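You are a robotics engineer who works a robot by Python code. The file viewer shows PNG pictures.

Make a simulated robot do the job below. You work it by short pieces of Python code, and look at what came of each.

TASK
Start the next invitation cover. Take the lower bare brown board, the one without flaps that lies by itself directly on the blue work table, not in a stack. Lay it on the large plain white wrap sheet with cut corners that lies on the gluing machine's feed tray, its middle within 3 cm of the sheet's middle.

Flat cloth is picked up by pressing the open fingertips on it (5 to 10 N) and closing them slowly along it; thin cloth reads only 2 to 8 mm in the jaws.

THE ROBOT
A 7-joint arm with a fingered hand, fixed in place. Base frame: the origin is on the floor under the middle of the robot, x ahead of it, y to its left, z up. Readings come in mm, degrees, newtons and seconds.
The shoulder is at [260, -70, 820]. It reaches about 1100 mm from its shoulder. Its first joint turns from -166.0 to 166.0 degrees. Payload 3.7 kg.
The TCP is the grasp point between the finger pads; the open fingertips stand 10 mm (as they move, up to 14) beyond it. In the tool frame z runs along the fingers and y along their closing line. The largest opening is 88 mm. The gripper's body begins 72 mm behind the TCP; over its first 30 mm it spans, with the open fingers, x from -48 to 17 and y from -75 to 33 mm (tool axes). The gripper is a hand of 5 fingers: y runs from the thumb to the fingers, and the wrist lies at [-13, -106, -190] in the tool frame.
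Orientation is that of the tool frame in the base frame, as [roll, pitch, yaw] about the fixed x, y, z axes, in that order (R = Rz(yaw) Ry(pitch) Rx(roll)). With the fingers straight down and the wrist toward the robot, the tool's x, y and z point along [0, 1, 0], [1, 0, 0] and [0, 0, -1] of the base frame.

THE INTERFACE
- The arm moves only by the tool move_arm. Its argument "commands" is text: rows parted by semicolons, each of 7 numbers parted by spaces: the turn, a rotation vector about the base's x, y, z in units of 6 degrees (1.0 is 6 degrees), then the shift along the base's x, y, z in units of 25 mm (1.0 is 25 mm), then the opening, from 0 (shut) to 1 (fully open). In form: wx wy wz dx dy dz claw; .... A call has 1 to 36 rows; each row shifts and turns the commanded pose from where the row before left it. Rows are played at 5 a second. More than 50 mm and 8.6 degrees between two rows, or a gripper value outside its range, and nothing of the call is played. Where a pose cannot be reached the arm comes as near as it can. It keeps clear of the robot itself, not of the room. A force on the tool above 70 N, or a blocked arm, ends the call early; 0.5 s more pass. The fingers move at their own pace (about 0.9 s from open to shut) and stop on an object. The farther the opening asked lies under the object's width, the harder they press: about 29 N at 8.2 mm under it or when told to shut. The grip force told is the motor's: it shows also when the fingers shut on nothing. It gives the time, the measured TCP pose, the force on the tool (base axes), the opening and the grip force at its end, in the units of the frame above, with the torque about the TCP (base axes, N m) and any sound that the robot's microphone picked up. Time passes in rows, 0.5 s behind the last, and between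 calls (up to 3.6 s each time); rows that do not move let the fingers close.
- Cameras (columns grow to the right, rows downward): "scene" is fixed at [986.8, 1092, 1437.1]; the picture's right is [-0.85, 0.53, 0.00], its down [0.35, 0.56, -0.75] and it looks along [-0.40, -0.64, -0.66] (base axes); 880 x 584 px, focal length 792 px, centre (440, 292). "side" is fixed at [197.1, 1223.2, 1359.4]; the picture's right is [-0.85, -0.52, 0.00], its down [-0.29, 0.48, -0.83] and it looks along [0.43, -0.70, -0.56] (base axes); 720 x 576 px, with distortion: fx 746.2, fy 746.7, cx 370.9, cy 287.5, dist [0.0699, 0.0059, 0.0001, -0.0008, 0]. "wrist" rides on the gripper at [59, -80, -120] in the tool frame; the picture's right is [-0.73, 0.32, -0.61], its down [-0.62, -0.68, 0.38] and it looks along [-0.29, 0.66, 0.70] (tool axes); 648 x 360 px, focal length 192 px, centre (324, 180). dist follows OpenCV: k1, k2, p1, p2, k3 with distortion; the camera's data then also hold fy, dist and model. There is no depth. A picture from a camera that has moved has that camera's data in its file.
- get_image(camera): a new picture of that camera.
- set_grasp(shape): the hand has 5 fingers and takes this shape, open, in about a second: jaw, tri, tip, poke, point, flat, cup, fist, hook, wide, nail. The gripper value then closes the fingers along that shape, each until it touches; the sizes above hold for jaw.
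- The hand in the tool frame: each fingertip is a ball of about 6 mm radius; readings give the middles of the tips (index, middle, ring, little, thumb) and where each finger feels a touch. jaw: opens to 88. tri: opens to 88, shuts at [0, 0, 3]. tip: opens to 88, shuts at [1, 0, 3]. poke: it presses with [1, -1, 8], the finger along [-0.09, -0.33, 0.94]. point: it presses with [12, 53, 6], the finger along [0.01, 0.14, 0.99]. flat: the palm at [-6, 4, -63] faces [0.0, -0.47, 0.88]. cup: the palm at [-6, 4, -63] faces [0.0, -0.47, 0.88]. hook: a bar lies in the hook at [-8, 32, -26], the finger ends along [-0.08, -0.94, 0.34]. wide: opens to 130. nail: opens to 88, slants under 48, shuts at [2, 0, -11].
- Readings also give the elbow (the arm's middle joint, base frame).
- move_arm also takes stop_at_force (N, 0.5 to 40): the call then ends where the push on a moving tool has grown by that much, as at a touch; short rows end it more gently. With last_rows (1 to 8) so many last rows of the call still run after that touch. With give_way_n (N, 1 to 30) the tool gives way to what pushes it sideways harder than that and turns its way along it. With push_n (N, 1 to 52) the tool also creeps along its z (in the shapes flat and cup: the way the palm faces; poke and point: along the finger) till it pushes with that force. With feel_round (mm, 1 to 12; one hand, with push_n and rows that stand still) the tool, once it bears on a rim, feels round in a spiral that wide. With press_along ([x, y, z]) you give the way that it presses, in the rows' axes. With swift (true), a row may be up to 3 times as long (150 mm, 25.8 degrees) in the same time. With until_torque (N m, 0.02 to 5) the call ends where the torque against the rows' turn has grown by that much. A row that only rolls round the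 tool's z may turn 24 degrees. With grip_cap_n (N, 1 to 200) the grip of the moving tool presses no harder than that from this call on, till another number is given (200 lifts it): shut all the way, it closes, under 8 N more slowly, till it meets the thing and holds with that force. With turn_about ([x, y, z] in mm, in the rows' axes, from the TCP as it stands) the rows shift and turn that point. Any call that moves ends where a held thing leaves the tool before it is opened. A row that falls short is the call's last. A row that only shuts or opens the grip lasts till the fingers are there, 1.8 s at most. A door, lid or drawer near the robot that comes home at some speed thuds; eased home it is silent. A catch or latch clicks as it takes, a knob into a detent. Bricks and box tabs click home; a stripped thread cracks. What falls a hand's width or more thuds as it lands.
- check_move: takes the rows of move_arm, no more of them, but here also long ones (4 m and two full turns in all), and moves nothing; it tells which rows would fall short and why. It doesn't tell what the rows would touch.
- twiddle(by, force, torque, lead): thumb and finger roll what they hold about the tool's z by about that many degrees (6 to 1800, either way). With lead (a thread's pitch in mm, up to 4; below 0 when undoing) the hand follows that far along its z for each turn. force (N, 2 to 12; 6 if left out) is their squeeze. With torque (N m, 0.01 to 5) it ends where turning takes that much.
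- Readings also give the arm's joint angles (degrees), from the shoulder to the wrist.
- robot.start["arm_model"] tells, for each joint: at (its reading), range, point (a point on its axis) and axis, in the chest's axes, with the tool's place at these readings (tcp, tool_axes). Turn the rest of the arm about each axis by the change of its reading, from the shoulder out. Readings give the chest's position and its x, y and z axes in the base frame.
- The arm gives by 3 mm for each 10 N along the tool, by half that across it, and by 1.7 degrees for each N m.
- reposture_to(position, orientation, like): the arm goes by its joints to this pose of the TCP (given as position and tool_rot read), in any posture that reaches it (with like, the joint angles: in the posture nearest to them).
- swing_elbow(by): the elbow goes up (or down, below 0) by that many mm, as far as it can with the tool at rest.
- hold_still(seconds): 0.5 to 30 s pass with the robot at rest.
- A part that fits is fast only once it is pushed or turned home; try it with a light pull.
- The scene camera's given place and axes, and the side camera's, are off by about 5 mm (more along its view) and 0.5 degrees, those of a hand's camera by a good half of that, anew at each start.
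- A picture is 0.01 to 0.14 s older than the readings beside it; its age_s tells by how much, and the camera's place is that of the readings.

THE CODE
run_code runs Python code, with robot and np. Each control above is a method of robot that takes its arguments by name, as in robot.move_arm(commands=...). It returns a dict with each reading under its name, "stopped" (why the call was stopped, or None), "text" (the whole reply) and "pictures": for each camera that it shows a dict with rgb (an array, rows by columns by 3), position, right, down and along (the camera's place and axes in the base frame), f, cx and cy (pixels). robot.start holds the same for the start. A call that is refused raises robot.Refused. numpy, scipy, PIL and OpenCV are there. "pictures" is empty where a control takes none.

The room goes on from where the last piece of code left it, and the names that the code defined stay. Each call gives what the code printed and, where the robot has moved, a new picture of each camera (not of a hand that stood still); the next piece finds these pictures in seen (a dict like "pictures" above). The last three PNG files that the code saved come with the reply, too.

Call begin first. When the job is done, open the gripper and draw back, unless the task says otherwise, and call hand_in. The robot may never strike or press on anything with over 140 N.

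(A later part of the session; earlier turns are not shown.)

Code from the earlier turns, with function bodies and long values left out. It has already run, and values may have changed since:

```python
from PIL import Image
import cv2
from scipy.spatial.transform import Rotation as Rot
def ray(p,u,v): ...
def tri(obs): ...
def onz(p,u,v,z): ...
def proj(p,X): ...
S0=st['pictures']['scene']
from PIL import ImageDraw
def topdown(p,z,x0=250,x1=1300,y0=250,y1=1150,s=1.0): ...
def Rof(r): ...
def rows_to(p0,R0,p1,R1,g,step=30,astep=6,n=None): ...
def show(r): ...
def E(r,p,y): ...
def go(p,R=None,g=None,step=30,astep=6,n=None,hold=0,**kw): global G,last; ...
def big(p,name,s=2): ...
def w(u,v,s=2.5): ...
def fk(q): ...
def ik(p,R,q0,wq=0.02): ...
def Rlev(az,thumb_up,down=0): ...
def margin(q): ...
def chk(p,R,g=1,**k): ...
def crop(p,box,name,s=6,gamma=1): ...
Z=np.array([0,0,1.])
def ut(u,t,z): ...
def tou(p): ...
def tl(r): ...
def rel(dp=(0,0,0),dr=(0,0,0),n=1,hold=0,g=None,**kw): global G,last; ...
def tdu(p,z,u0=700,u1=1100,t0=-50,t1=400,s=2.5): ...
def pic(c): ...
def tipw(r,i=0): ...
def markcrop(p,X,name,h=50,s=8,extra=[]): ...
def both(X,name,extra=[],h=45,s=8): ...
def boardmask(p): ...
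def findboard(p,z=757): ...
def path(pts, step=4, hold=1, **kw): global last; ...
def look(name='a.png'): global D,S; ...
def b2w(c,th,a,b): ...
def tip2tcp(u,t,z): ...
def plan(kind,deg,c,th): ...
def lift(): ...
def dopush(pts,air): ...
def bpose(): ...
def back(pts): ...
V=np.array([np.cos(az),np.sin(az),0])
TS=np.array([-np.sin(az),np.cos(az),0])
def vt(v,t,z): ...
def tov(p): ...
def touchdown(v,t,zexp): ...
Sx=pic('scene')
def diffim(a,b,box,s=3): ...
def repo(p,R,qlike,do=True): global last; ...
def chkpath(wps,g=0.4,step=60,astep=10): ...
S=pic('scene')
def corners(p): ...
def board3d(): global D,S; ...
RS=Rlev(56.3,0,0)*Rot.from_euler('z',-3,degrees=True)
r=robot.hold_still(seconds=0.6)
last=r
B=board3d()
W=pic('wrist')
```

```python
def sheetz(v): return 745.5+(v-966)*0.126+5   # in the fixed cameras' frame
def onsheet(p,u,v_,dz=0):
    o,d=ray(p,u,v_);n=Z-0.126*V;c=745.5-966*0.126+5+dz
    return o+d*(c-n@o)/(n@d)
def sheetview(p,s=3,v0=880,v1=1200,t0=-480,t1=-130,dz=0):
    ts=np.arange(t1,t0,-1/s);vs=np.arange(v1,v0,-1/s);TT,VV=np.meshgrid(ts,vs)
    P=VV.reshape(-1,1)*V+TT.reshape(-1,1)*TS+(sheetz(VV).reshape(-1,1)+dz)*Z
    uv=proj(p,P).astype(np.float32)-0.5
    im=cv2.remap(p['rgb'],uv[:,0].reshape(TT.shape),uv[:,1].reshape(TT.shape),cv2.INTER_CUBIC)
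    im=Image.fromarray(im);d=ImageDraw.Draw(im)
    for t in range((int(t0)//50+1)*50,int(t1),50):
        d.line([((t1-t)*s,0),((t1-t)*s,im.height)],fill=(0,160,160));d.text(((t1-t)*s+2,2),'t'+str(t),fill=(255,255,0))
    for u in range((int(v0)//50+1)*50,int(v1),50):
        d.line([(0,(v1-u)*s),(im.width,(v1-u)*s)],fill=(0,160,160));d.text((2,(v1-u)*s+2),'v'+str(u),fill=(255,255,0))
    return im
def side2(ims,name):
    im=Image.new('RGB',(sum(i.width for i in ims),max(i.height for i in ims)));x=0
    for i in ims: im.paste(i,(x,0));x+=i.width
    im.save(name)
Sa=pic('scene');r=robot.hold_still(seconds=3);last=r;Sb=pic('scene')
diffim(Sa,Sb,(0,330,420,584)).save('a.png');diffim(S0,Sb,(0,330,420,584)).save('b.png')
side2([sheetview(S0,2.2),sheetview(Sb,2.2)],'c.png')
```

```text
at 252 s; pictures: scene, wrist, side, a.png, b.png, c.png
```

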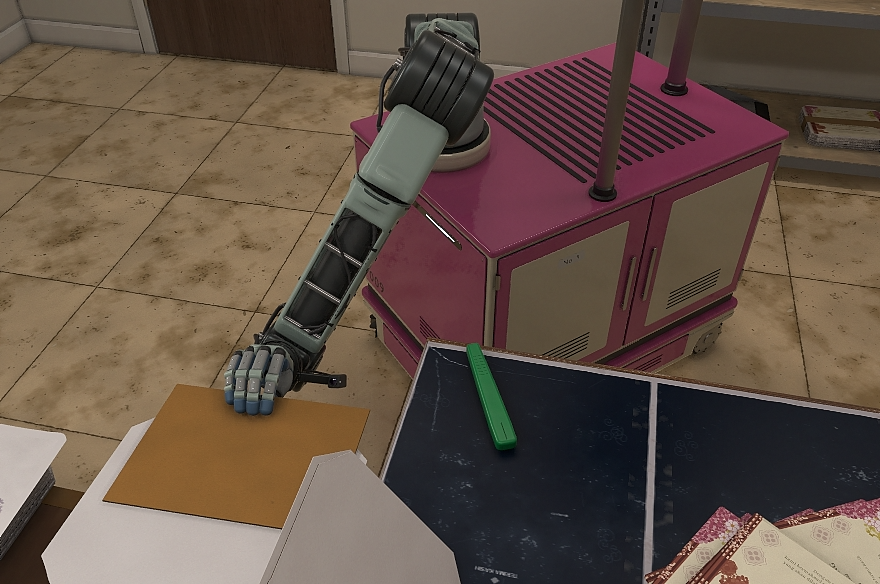

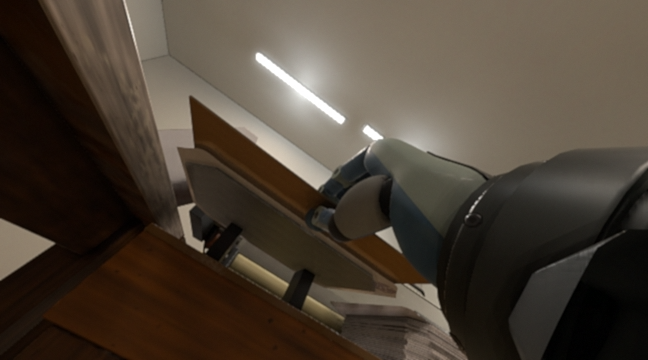

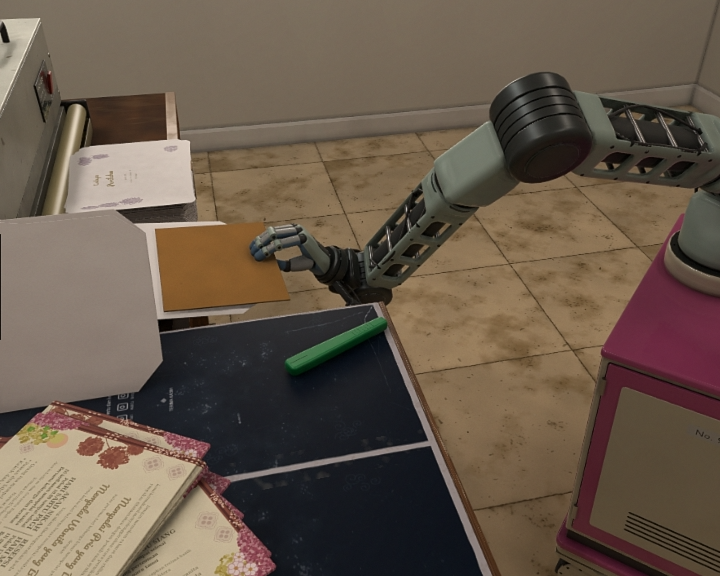

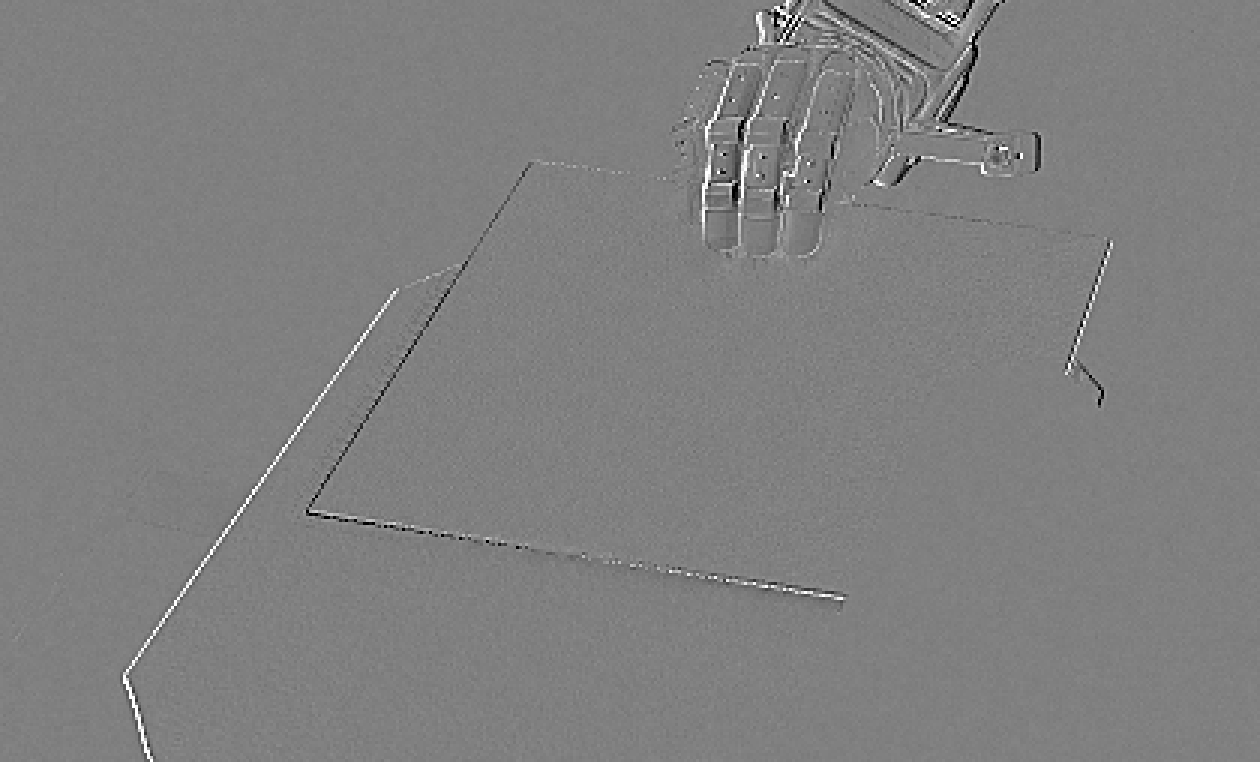

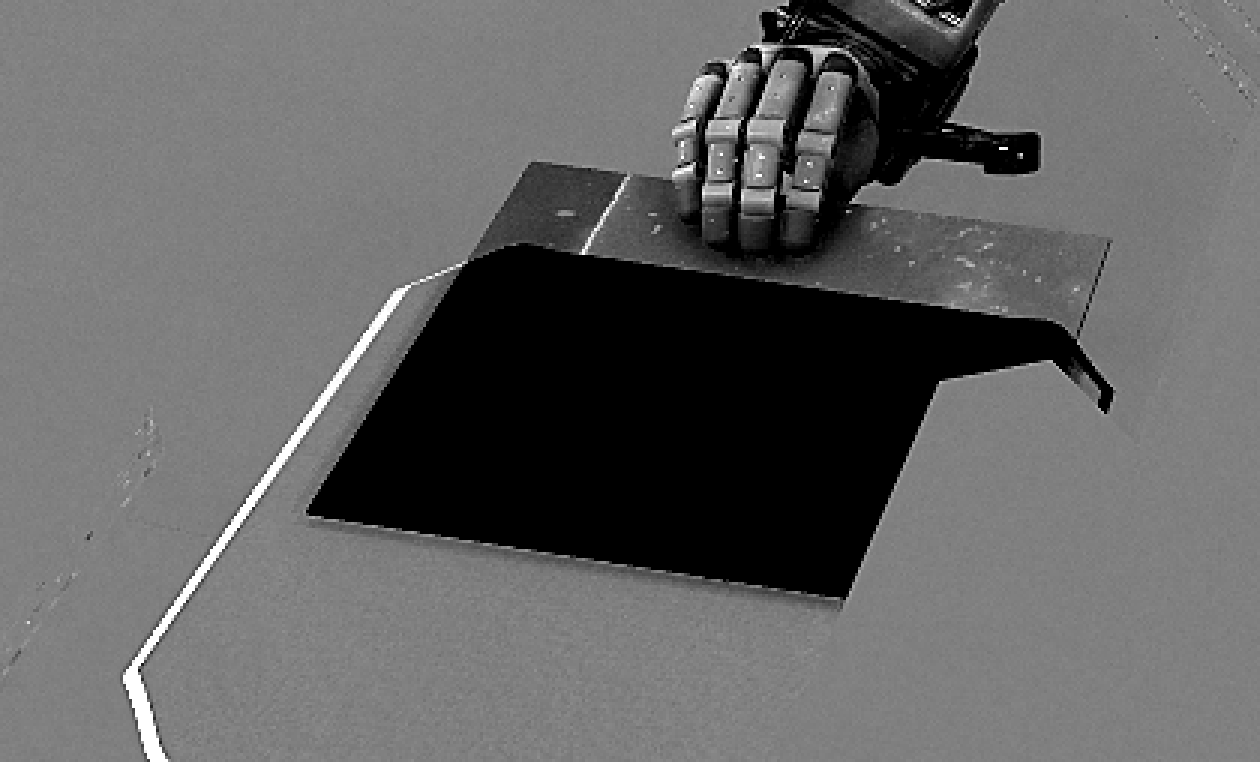

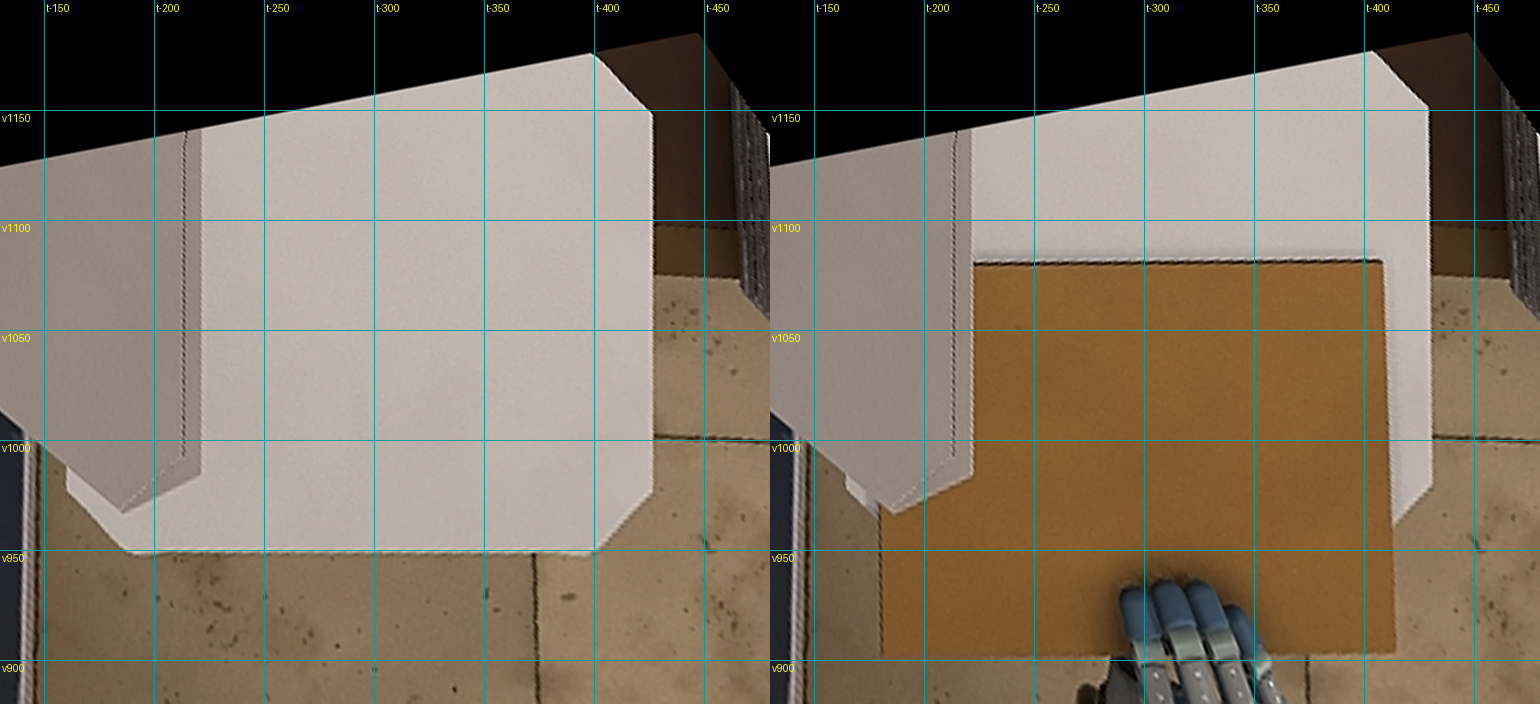

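```python
from scipy.ndimage import map_coordinates
def edgeprof(p,v,t,dv,dt,L=14,chan=2):
    s=np.arange(-L,L,0.1);vv=v+s*dv;tt=t+s*dt
    P=vv[:,None]*V+tt[:,None]*TS+sheetz(vv)[:,None]*Z;uv=proj(p,P)-0.5
    a=map_coordinates(p['rgb'][...,chan].astype(float),[uv[:,1],uv[:,0]],order=1,mode='nearest')
    g=np.abs(np.gradient(np.convolve(a,np.ones(11)/11,'same')));g[:12]=0;g[-12:]=0
    i=np.argmax(g);w=g[max(i-12,0):i+13];return float((s[max(i-12,0):i+13]*w).sum()/w.sum())
def sheetpose(p,dv0=0,dt0=0):
    vs=np.arange(1095,1136,8.)+dv0
    te=np.mean([-428+dt0+edgeprof(p,v,-428+dt0,0,1,L=10) for v in vs])
    # far right chamfer: v at t=te+8..+14
    vc=np.mean([1160+dv0+edgeprof(p,1160+dv0,te+k,1,0,L=16)-k for k in (5,7,9,11)])
    return np.array([vc,te])
SP0=sheetpose(S0);print(SP0,sheetpose(Sx),sheetpose(Sa),sheetpose(Sb))
def boardfar(p,v0): return np.mean([v0+edgeprof(p,v0,t,1,0,L=14) for t in range(-390,-240,20)])
def st8(v0=1080,dv0=0):
    global S
    S=pic('scene');print('TCP',tov(last['position']),'sheet shift',sheetpose(S,dv0)-SP0,'board far edge',round(boardfar(S,v0),1))
st8()
rel(dp=-5*V,n=4,hold=1);st8()
rel(dp=5*V,n=4,hold=1);st8()
```

```text
[1148.  -426.6] [1148.6 -426.7] [1150.1 -429.2] [1150.8 -429.6]
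TCP [ 932.9 -302.4  749.7] sheet shift [ 2.7 -3. ] board far edge 1081.6
{'time': 252.8, 'position': [847.4, 485.0, 749.9], 'tool_rot': [90.0, 2.9, 146.0], 'contact_force': [-0.6, 0.1, 0.5], 'ft_torque': [0.03, -0.06, 0.01], 'width': 1.9, 'grip_force': 29.3, 'stopped': None, 'joint angles': [-60.2, 66.7, -31.3, 95.8, 8.8, -106.6, 28.3], 'elbow': [497.7, 300.2, 968.4]}
   fingertips: [[5.2, 5.2, 1.5], [-10.4, 4.0, 1.7], [-23.5, 3.8, 1.0], [-36.0, 3.6, -9.8], [1.9, -4.6, 1.1]]
   touch: [[4.6, 2.6, 1.7], [-8.8, 1.3, 2.9], [-22.9, 0.2, 0.8], [-35.4, -0.9, -9.5], [1.6, -0.9, 1.2]]
   joints allow a turn about the tool's z of: [360.0, -180.0]
TCP [ 928.5 -302.   749.9] sheet shift [ 1.6 -2.7] board far edge 1077.7
{'time': 253.9, 'position': [850.3, 489.8, 749.7], 'tool_rot': [90.1, 2.9, 146.1], 'contact_force': [-0.3, -0.3, -0.5], 'ft_torque': [0.01, -0.04, -0.02], 'width': 1.9, 'grip_force': 28.8, 'stopped': None, 'joint angles': [-60.1, 66.8, -31.2, 95.2, 8.7, -106.1, 28.2], 'elbow': [499.9, 305.7, 971.3]}
   fingertips: [[5.2, 5.2, 1.5], [-10.4, 4.0, 1.7], [-23.5, 3.8, 1.0], [-36.0, 3.6, -9.8], [1.9, -4.6, 1.1]]
   touch: [[5.5, 2.0, 2.0], [-9.1, 1.1, 2.6], [-23.6, 0.2, 0.7], [-34.8, -0.6, -9.9], [0.9, -0.5, 1.3]]
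   joints allow a turn about the tool's z of: [360.0, -180.0]
TCP [ 934.  -300.9  749.7] sheet shift [ 2.1 -2.7] board far edge 1081.2
at 254 s; pictures: scene, wrist, side
```

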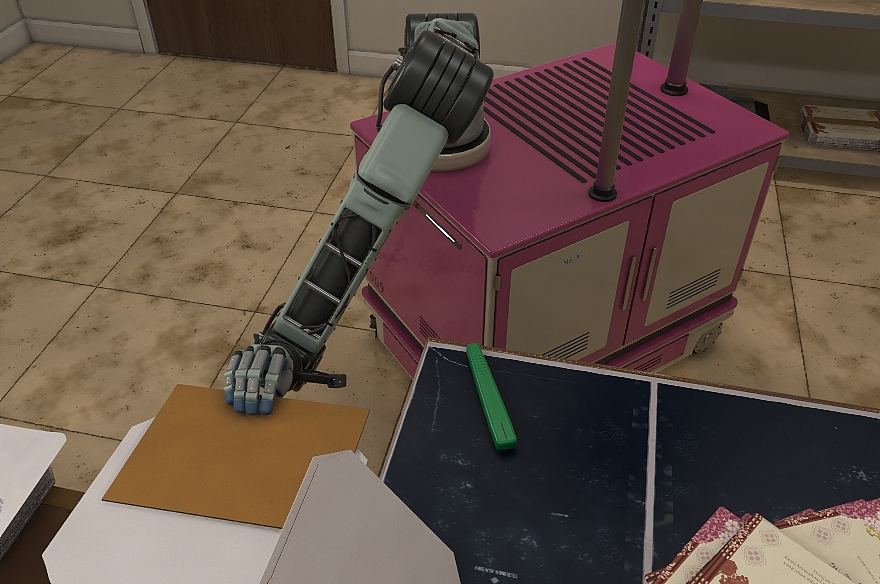

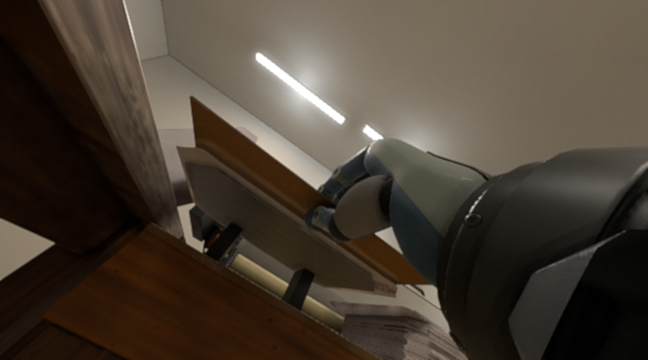

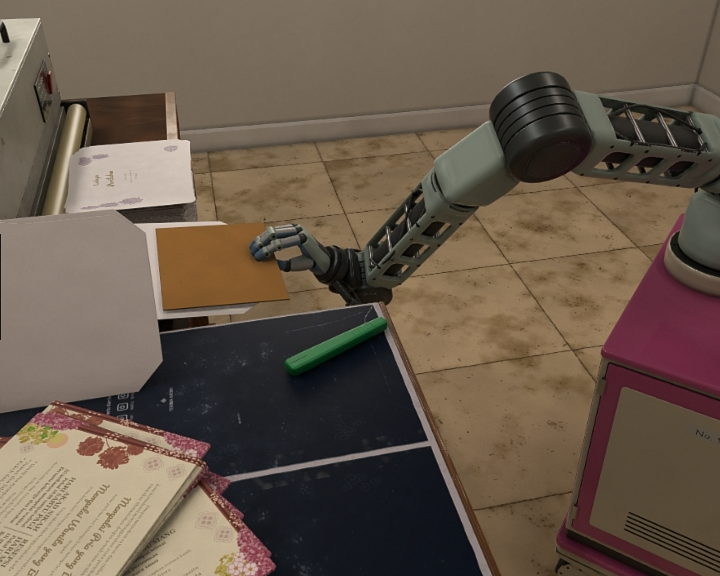

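```python
r=go(vt(934,-302,743.5),RS,step=1.5,hold=1,stop_at_force=2);tl(r)
rows=[f'0 0 0 0 0 0 {g}' for g in (0.04,0.08,0.13,0.2,0.28,0.35,0.35)]
r=robot.move_arm(commands=';'.join(rows));last=r;G=0.35;show(r);tl(r)
st8()
W=pic('wrist');crop(W,(120,70,480,360),'a.png',4,0.7)
```

```text
{'time': 255.5, 'position': [851.3, 488.0, 742.9], 'tool_rot': [89.7, 3.1, 146.4], 'contact_force': [-0.3, 0.0, 0.8], 'ft_torque': [-0.02, -0.09, 0.01], 'width': 2.3, 'grip_force': 28.8, 'stopped': None, 'joint angles': [-60.0, 67.8, -31.5, 94.5, 9.1, -106.8, 28.6], 'elbow': [499.5, 304.4, 964.6]}
   fingertips: [[4.2, 4.1, 1.7], [-8.9, 5.2, 2.2], [-23.5, 3.8, 1.0], [-36.0, 3.6, -9.8], [1.9, -4.6, 1.1]]
   touch: [[5.4, 2.0, 1.9], [-9.5, 1.1, 1.7], [-23.2, -0.2, 1.8], [-36.4, -1.6, -10.1], [-0.3, -0.8, 0.7]]
   joints allow a turn about the tool's z of: [360.0, -180.0]
{'time': 258.3, 'position': [851.3, 488.1, 743.0], 'tool_rot': [89.8, 3.0, 146.4], 'contact_force': [0.1, 0.2, -0.8], 'ft_torque': [0.03, -0.01, -0.04], 'width': 27.0, 'grip_force': 0.0, 'stopped': None, 'joint angles': [-60.0, 67.8, -31.4, 94.5, 9.1, -106.7, 28.7], 'elbow': [499.5, 304.4, 964.6]}
   mean force: [-0.11, -0.22, 0.13]
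   fingertips: [[5.3, 20.6, 3.6], [-9.3, 21.4, 3.8], [-23.2, 21.7, 0.0], [-35.1, 23.2, -10.0], [-0.3, -22.8, 3.1]]
   joints allow a turn about the tool's z of: [360.0, -180.0]
TCP [ 933.4 -302.8  743. ] sheet shift [ 2.2 -1.7] board far edge 1080.9
at 258 s; pictures: scene, wrist, side, a.png
```

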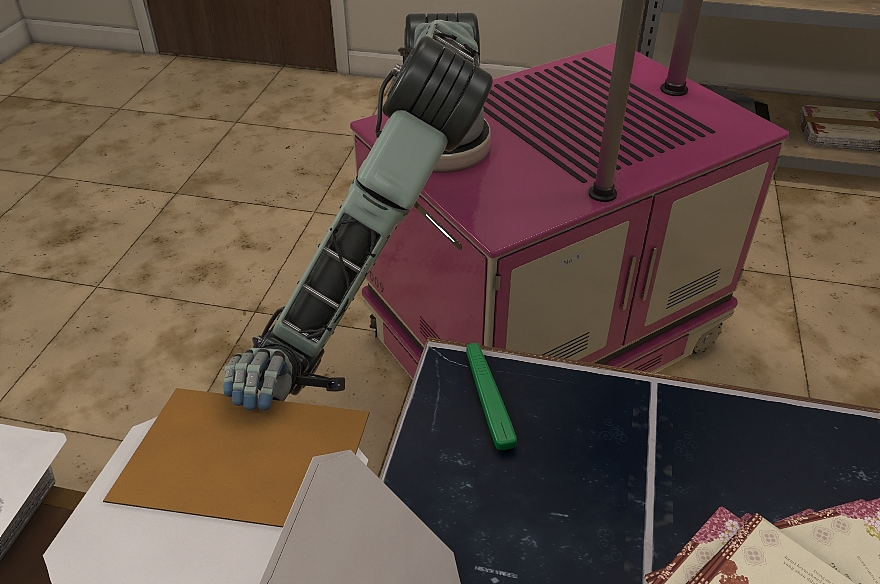

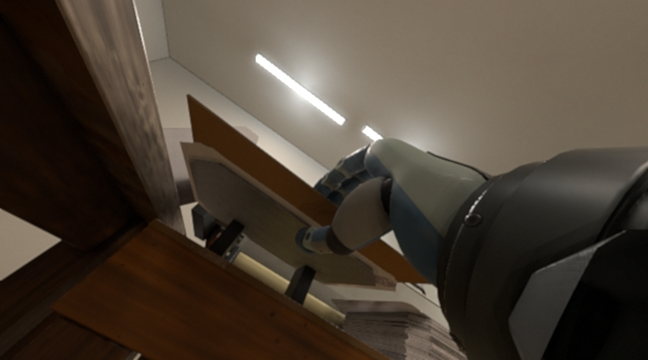

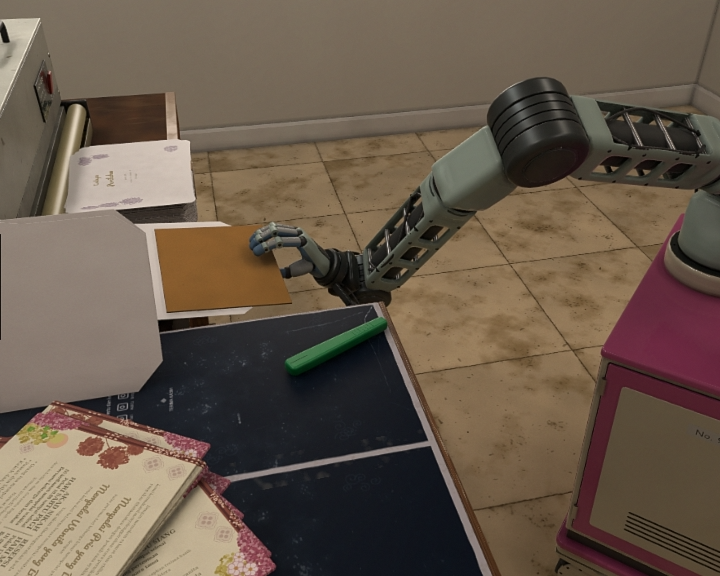

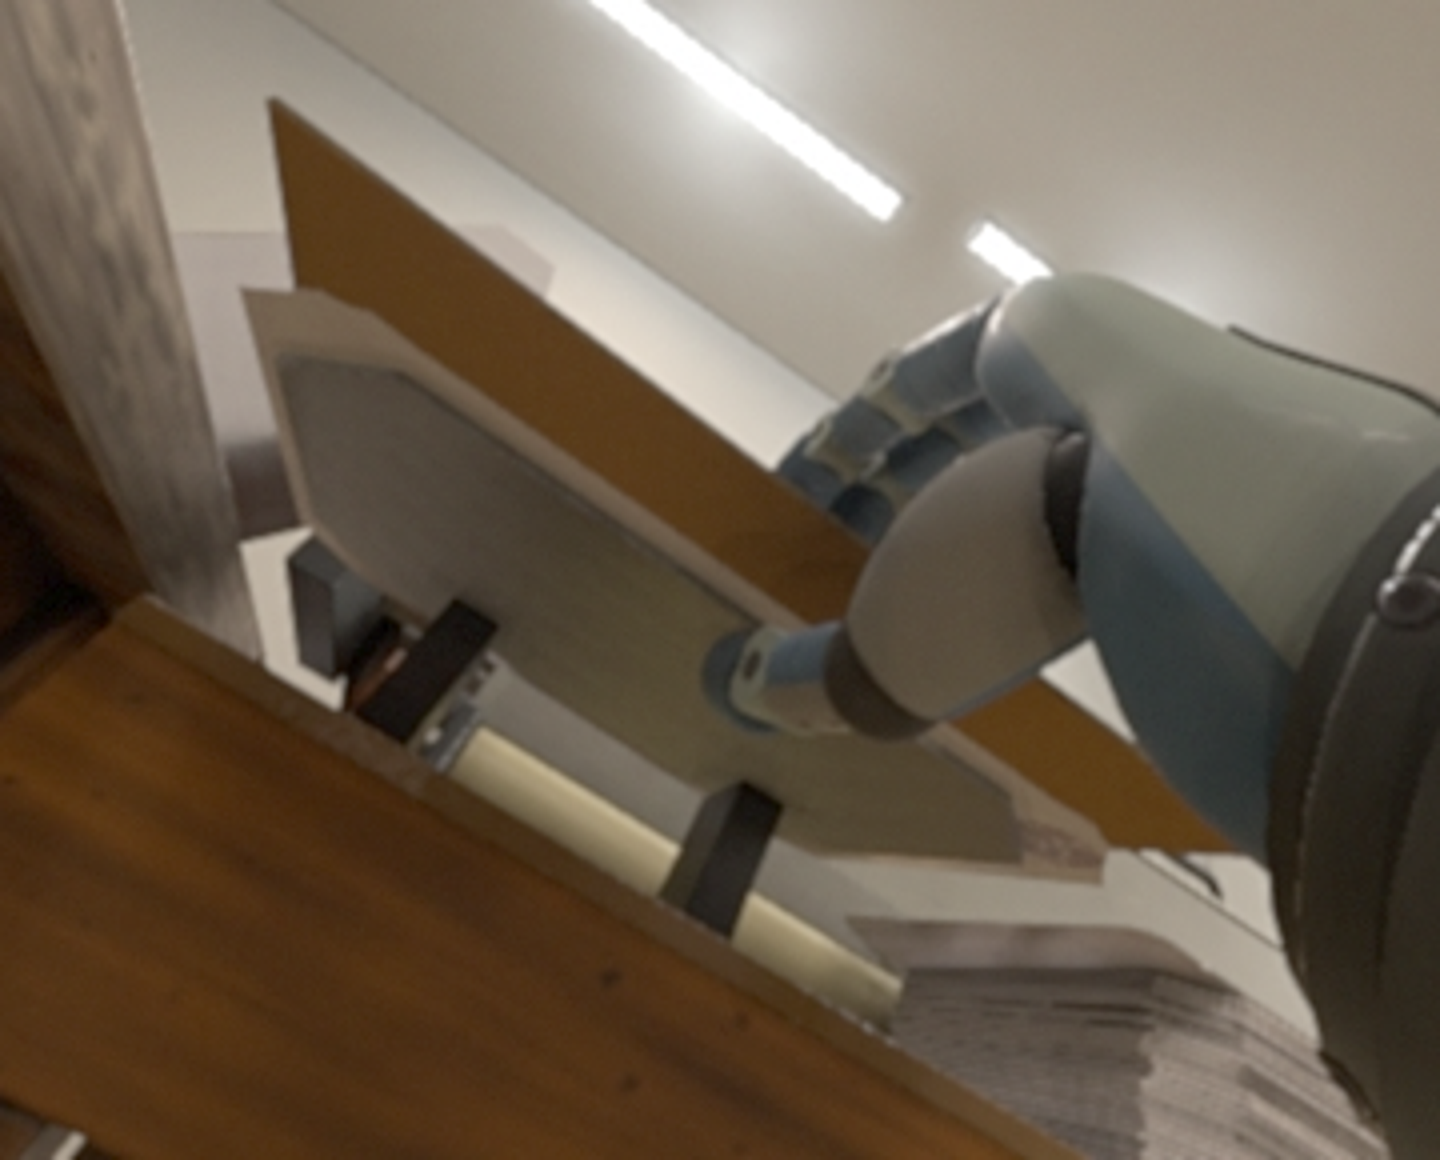

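```python
r=go(vt(872,-311,744),RS,step=6,stop_at_force=3)
r=go(vt(855,-305,790),Rlev(52,0,15),step=10,astep=3)
RP=Rlev(47.8,0,55)
r=go(vt(855,-300,790),RP,step=10,astep=4,hold=1)
r=robot.set_grasp(shape='poke');last=r;G=1
r=rel(n=1,hold=2);st8()
S=pic('scene');D=pic('side');side2([sheetview(S,2.2,dz=2),sheetview(D,2.2,dz=2)],'a.png')
```

```text
{'time': 261.1, 'position': [815.4, 439.3, 743.2], 'tool_rot': [89.8, 2.9, 146.4], 'contact_force': [0.5, 0.3, -0.5], 'ft_torque': [0.02, 0.03, -0.01], 'width': 27.0, 'grip_force': 0.1, 'stopped': None, 'joint angles': [-60.9, 65.3, -32.2, 104.9, 9.0, -114.4, 30.4], 'elbow': [492.3, 304.4, 984.9]}
{'time': 262.7, 'position': [802.0, 428.0, 790.5], 'tool_rot': [105.0, 0.1, 142.1], 'contact_force': [0.5, 0.3, 0.2], 'ft_torque': [-0.03, -0.02, 0.02], 'width': 27.0, 'grip_force': 0.0, 'stopped': None, 'joint angles': [-66.8, 52.9, -37.1, 116.4, 2.4, -96.7, 30.3], 'elbow': [439.4, 279.1, 1075.0]}
{'time': 265.3, 'position': [795.1, 431.5, 790.7], 'tool_rot': [144.8, 0.0, 138.0], 'contact_force': [-0.5, 0.0, 0.6], 'ft_torque': [-0.01, 0.02, 0.01], 'width': 27.0, 'grip_force': 0.0, 'stopped': None, 'joint angles': [-72.4, 37.0, -41.7, 115.3, -24.0, -44.7, 37.6], 'elbow': [379.2, 216.9, 1172.0]}
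{'time': 267.6, 'position': [795.1, 431.5, 790.5], 'tool_rot': [144.8, 0.0, 138.0], 'contact_force': [-0.7, 0.3, -0.2], 'ft_torque': [0.02, 0.01, 0.02], 'width': 0.1, 'grip_force': 0.0, 'stopped': None, 'joint angles': [-72.4, 37.0, -41.7, 115.3, -24.0, -44.8, 37.6], 'elbow': [377.2, 210.2, 1171.7]}
   mean force: [0.03, 0.09, 0.14]
   fingertips: [[2.1, 1.5, 3.0], [-8.0, -2.6, -39.6], [-21.2, -6.1, -46.6], [-30.7, -7.1, -52.0], [5.7, -3.9, -33.9]]
   joints allow a turn about the tool's z of: [230.0, -330.0]
TCP [ 853.7 -299.2  790.5] sheet shift [ 2.2 -1.7] board far edge 1080.9
at 268 s; pictures: scene, wrist, side, a.png
```

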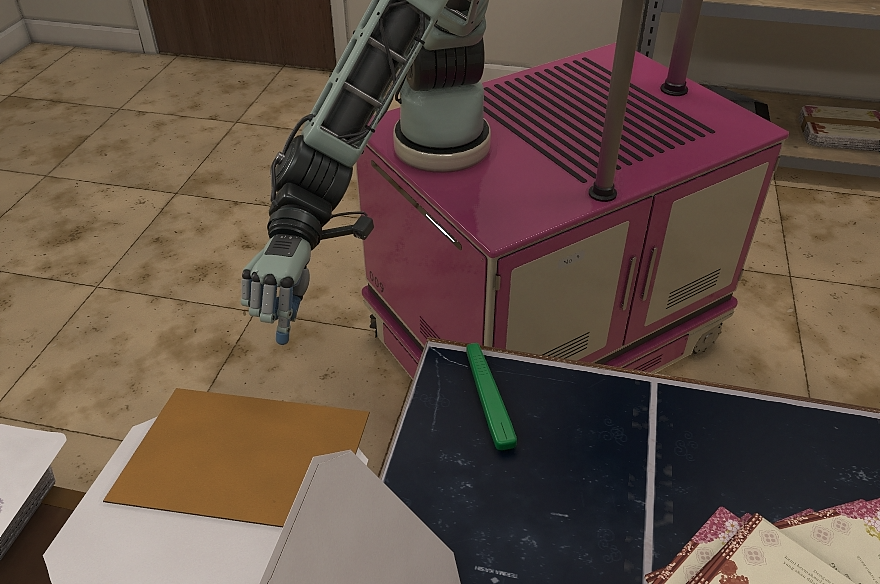

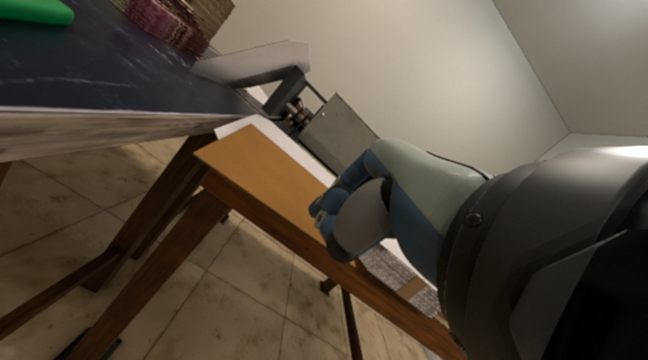

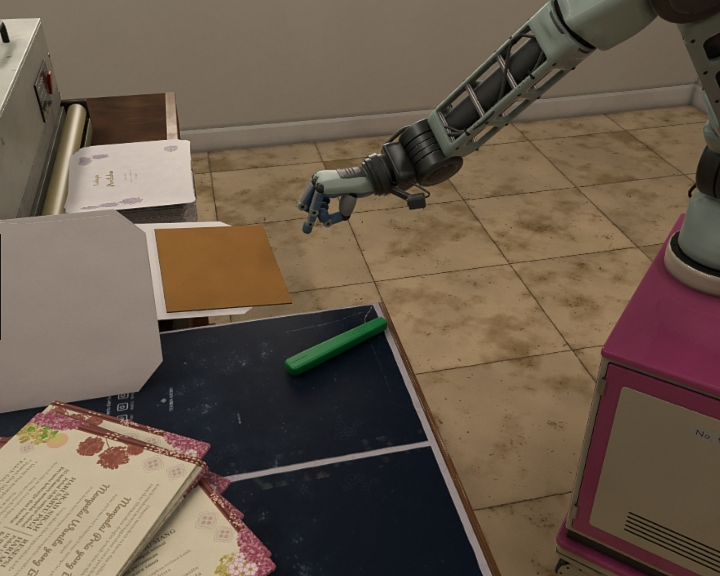

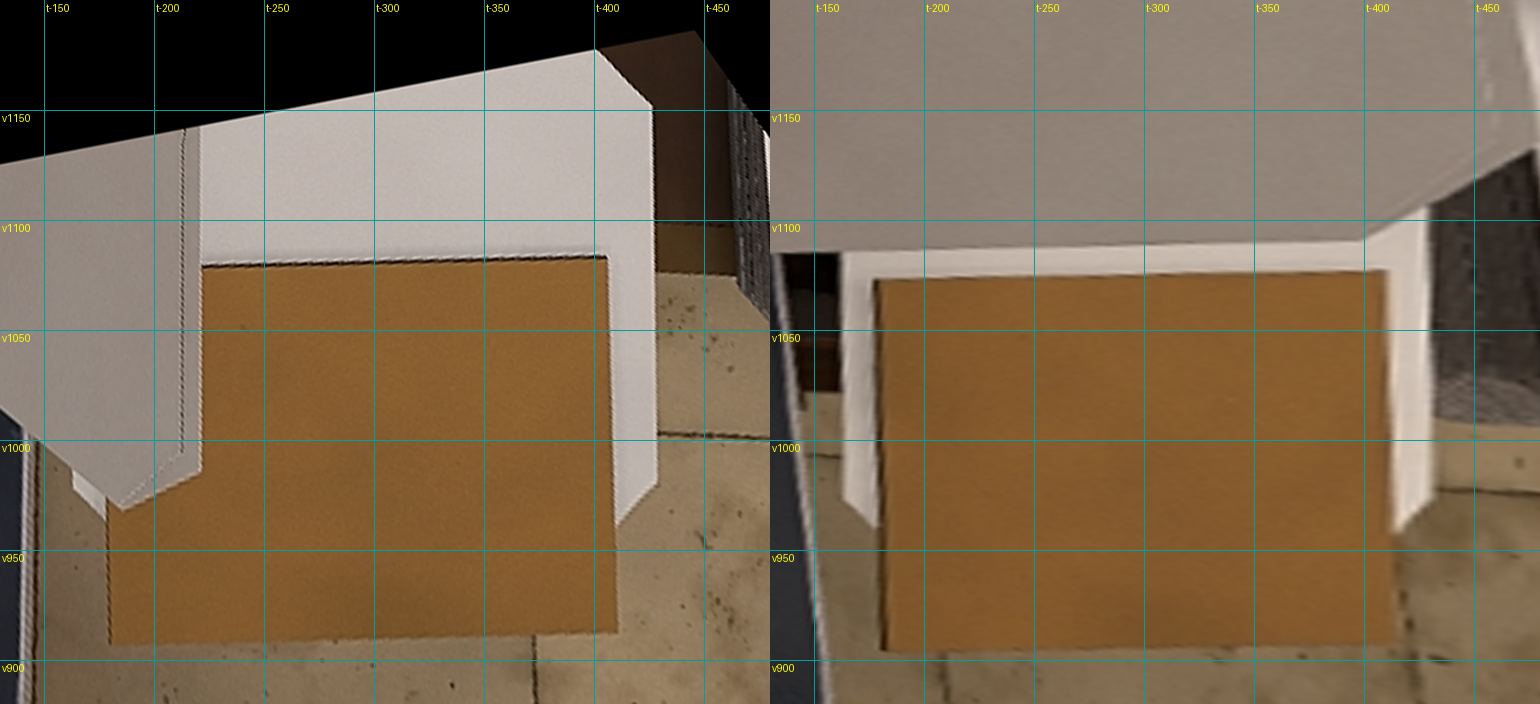

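```python
def pl(v): return 745.5+(v-966)*0.126
def tipat(v,t,h): return vt(v,t,pl(v)+h)-RP.apply([2,1,3])
r=go(tipat(890,-293,3),RP,step=8,hold=2);print(tov(tipw(last)))
r=go(tipat(930,-293,3),RP,step=5,hold=1,stop_at_force=3);tl(r);print(tov(tipw(last)))
st8(1105)
S=pic('scene');D=pic('side');side2([sheetview(S,2.2,dz=2),sheetview(D,2.2,dz=2)],'a.png')
```

```text
{'time': 269.7, 'position': [814.7, 459.5, 740.3], 'tool_rot': [145.4, 0.1, 137.9], 'contact_force': [-0.7, 0.8, 0.3], 'ft_torque': [-0.04, 0.01, -0.01], 'width': 0.1, 'grip_force': 0.1, 'stopped': None, 'joint angles': [-70.8, 44.6, -39.9, 110.3, -20.9, -46.0, 38.4], 'elbow': [402.4, 255.1, 1129.3]}
[ 890.6 -292.8  738.7]
{'time': 272.1, 'position': [840.8, 490.0, 746.3], 'tool_rot': [144.9, 0.0, 137.4], 'contact_force': [-0.4, -0.1, 0.4], 'ft_torque': [-0.02, -0.02, -0.03], 'width': 0.1, 'grip_force': 0.1, 'stopped': None, 'joint angles': [-69.5, 47.0, -39.0, 103.5, -21.1, -42.0, 40.6], 'elbow': [411.9, 262.4, 1112.3]}
   fingertips: [[2.3, 0.1, 2.3], [-8.0, -2.6, -39.6], [-21.2, -6.1, -46.6], [-30.7, -7.1, -52.0], [5.7, -3.9, -33.9]]
   joints allow a turn about the tool's z of: [210.0, -330.0]
[ 929.2 -291.4  744.5]
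TCP [ 927.8 -293.7  746.3] sheet shift [ 4.3 -7.1] board far edge 1107.0
at 272 s; pictures: scene, wrist, side, a.png
```

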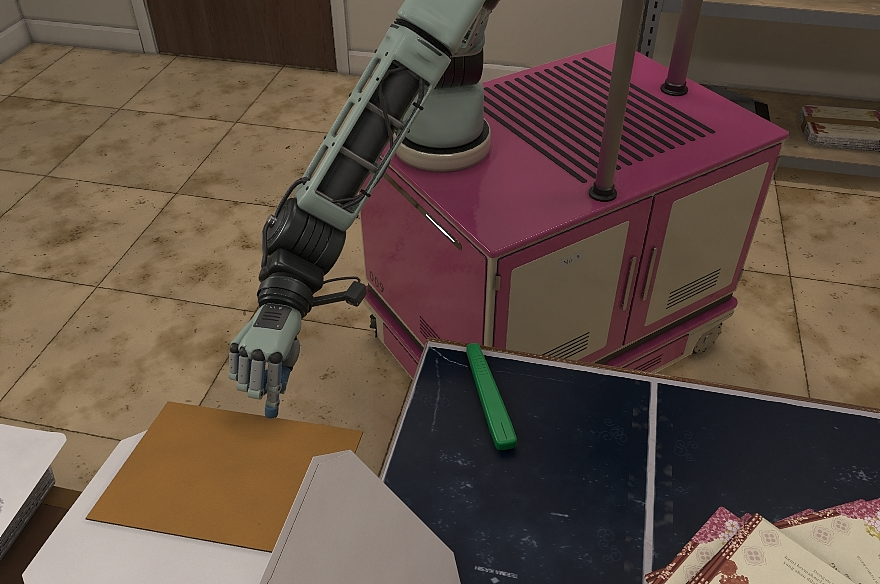

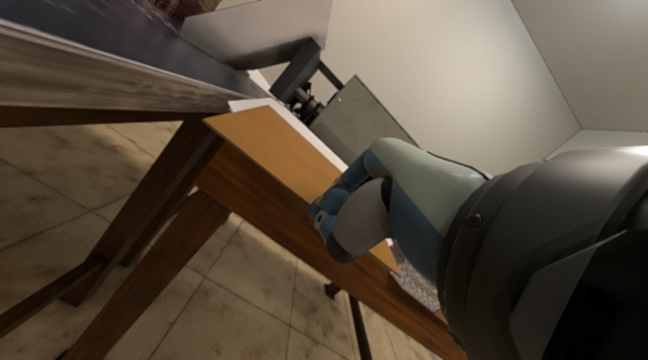

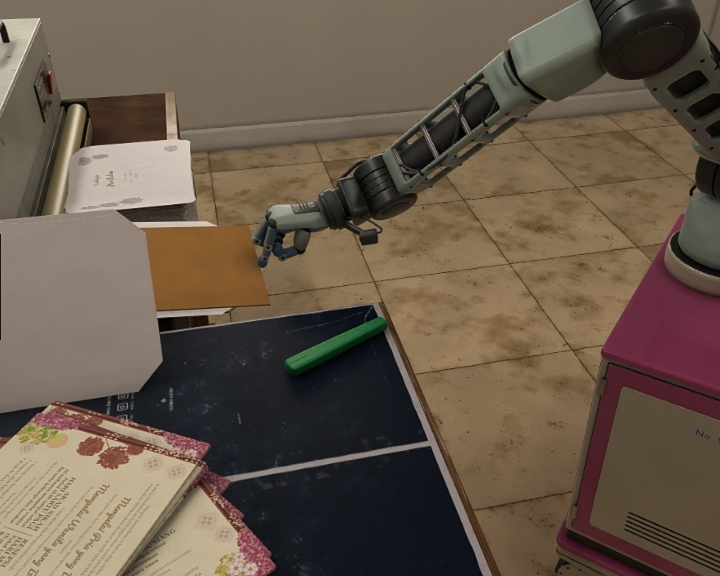

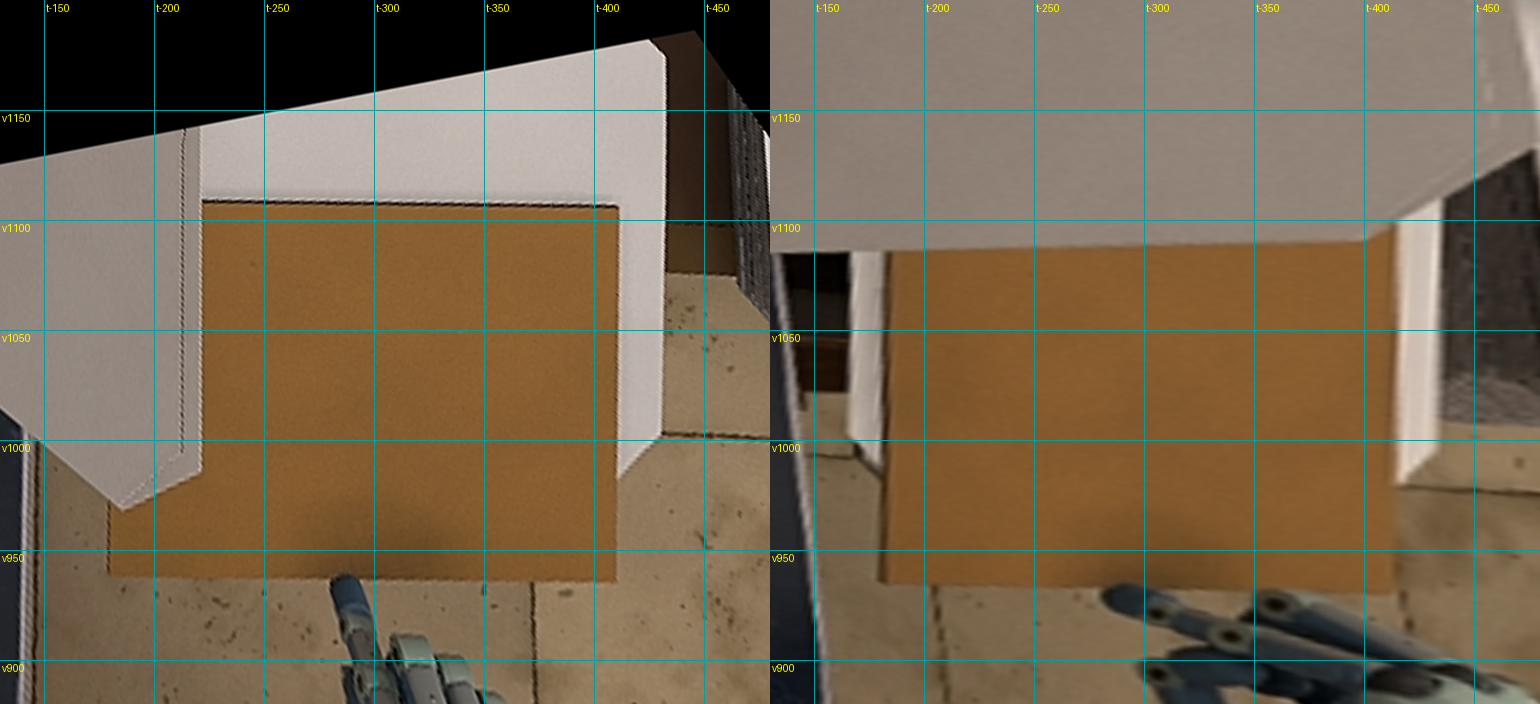

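```python
r=go(tipat(920,-293,5),RP,step=5)
r=go(tipat(920,-296,45),RP,step=10)
q,e=ik(tipat(1121,-298,8),RP,last['joint angles'],wq=0.05);print(q,e)
def sheetpose(p,dv0=0,dt0=0):
    vs=np.arange(1095,1136,8.)+dv0
    te=np.mean([-430+dt0+edgeprof(p,v,-430+dt0,0,1,L=9) for v in vs])
    vc=np.mean([1150+k+dv0+edgeprof(p,1150+k+dv0,te+k,1,0,L=12)-k for k in (3,4,5)])
    return np.array([vc,te])
SP0=sheetpose(S0);st8(1105,24)
if chk(tipat(1122,-298,35),RP):
    r=go(tipat(1122,-298,35),RP,step=12,hold=2)
    W=pic('wrist');big(W,'a.png',2)
```

```text
{'time': 273.2, 'position': [835.2, 481.0, 747.5], 'tool_rot': [145.1, 0.0, 137.9], 'contact_force': [-0.8, 0.1, 0.2], 'ft_torque': [-0.04, -0.01, 0.03], 'width': 0.1, 'grip_force': 0.1, 'stopped': None, 'joint angles': [-69.5, 46.1, -38.9, 105.3, -21.7, -43.2, 40.2], 'elbow': [409.1, 255.6, 1117.6]}
{'time': 274.3, 'position': [837.3, 479.2, 785.4], 'tool_rot': [145.1, 0.0, 137.9], 'contact_force': [1.0, -0.1, -0.3], 'ft_torque': [0.01, 0.02, -0.01], 'width': 0.1, 'grip_force': 0.1, 'stopped': None, 'joint angles': [-69.6, 42.3, -39.5, 104.7, -25.4, -39.9, 42.0], 'elbow': [403.6, 236.3, 1140.8]}
[-53.9  60.5 -24.6  59.9 -43.4 -18.   60.6] 0.13531831869074668
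TCP [ 917.4 -298.4  785.4] sheet shift [25.2 -7.3] board far edge 1106.5
every row is in reach
fingertips at the last pose, as now bent (base frame): [[974.0, 630.0, 801.0], [963.0, 604.0, 834.0], [969.0, 590.0, 837.0], [974.0, 581.0, 842.0], [956.0, 615.0, 829.0]]
{'time': 278.2, 'position': [974.8, 627.9, 802.8], 'tool_rot': [145.1, 0.0, 137.9], 'contact_force': [-0.5, 0.8, 1.3], 'ft_torque': [0.0, -0.02, 0.01], 'width': 0.1, 'grip_force': 0.1, 'stopped': None, 'joint angles': [-52.6, 58.3, -21.9, 59.0, -50.7, -15.8, 65.4], 'elbow': [528.4, 251.0, 1032.7]}
at 278 s; pictures: scene, wrist, side, a.png
```

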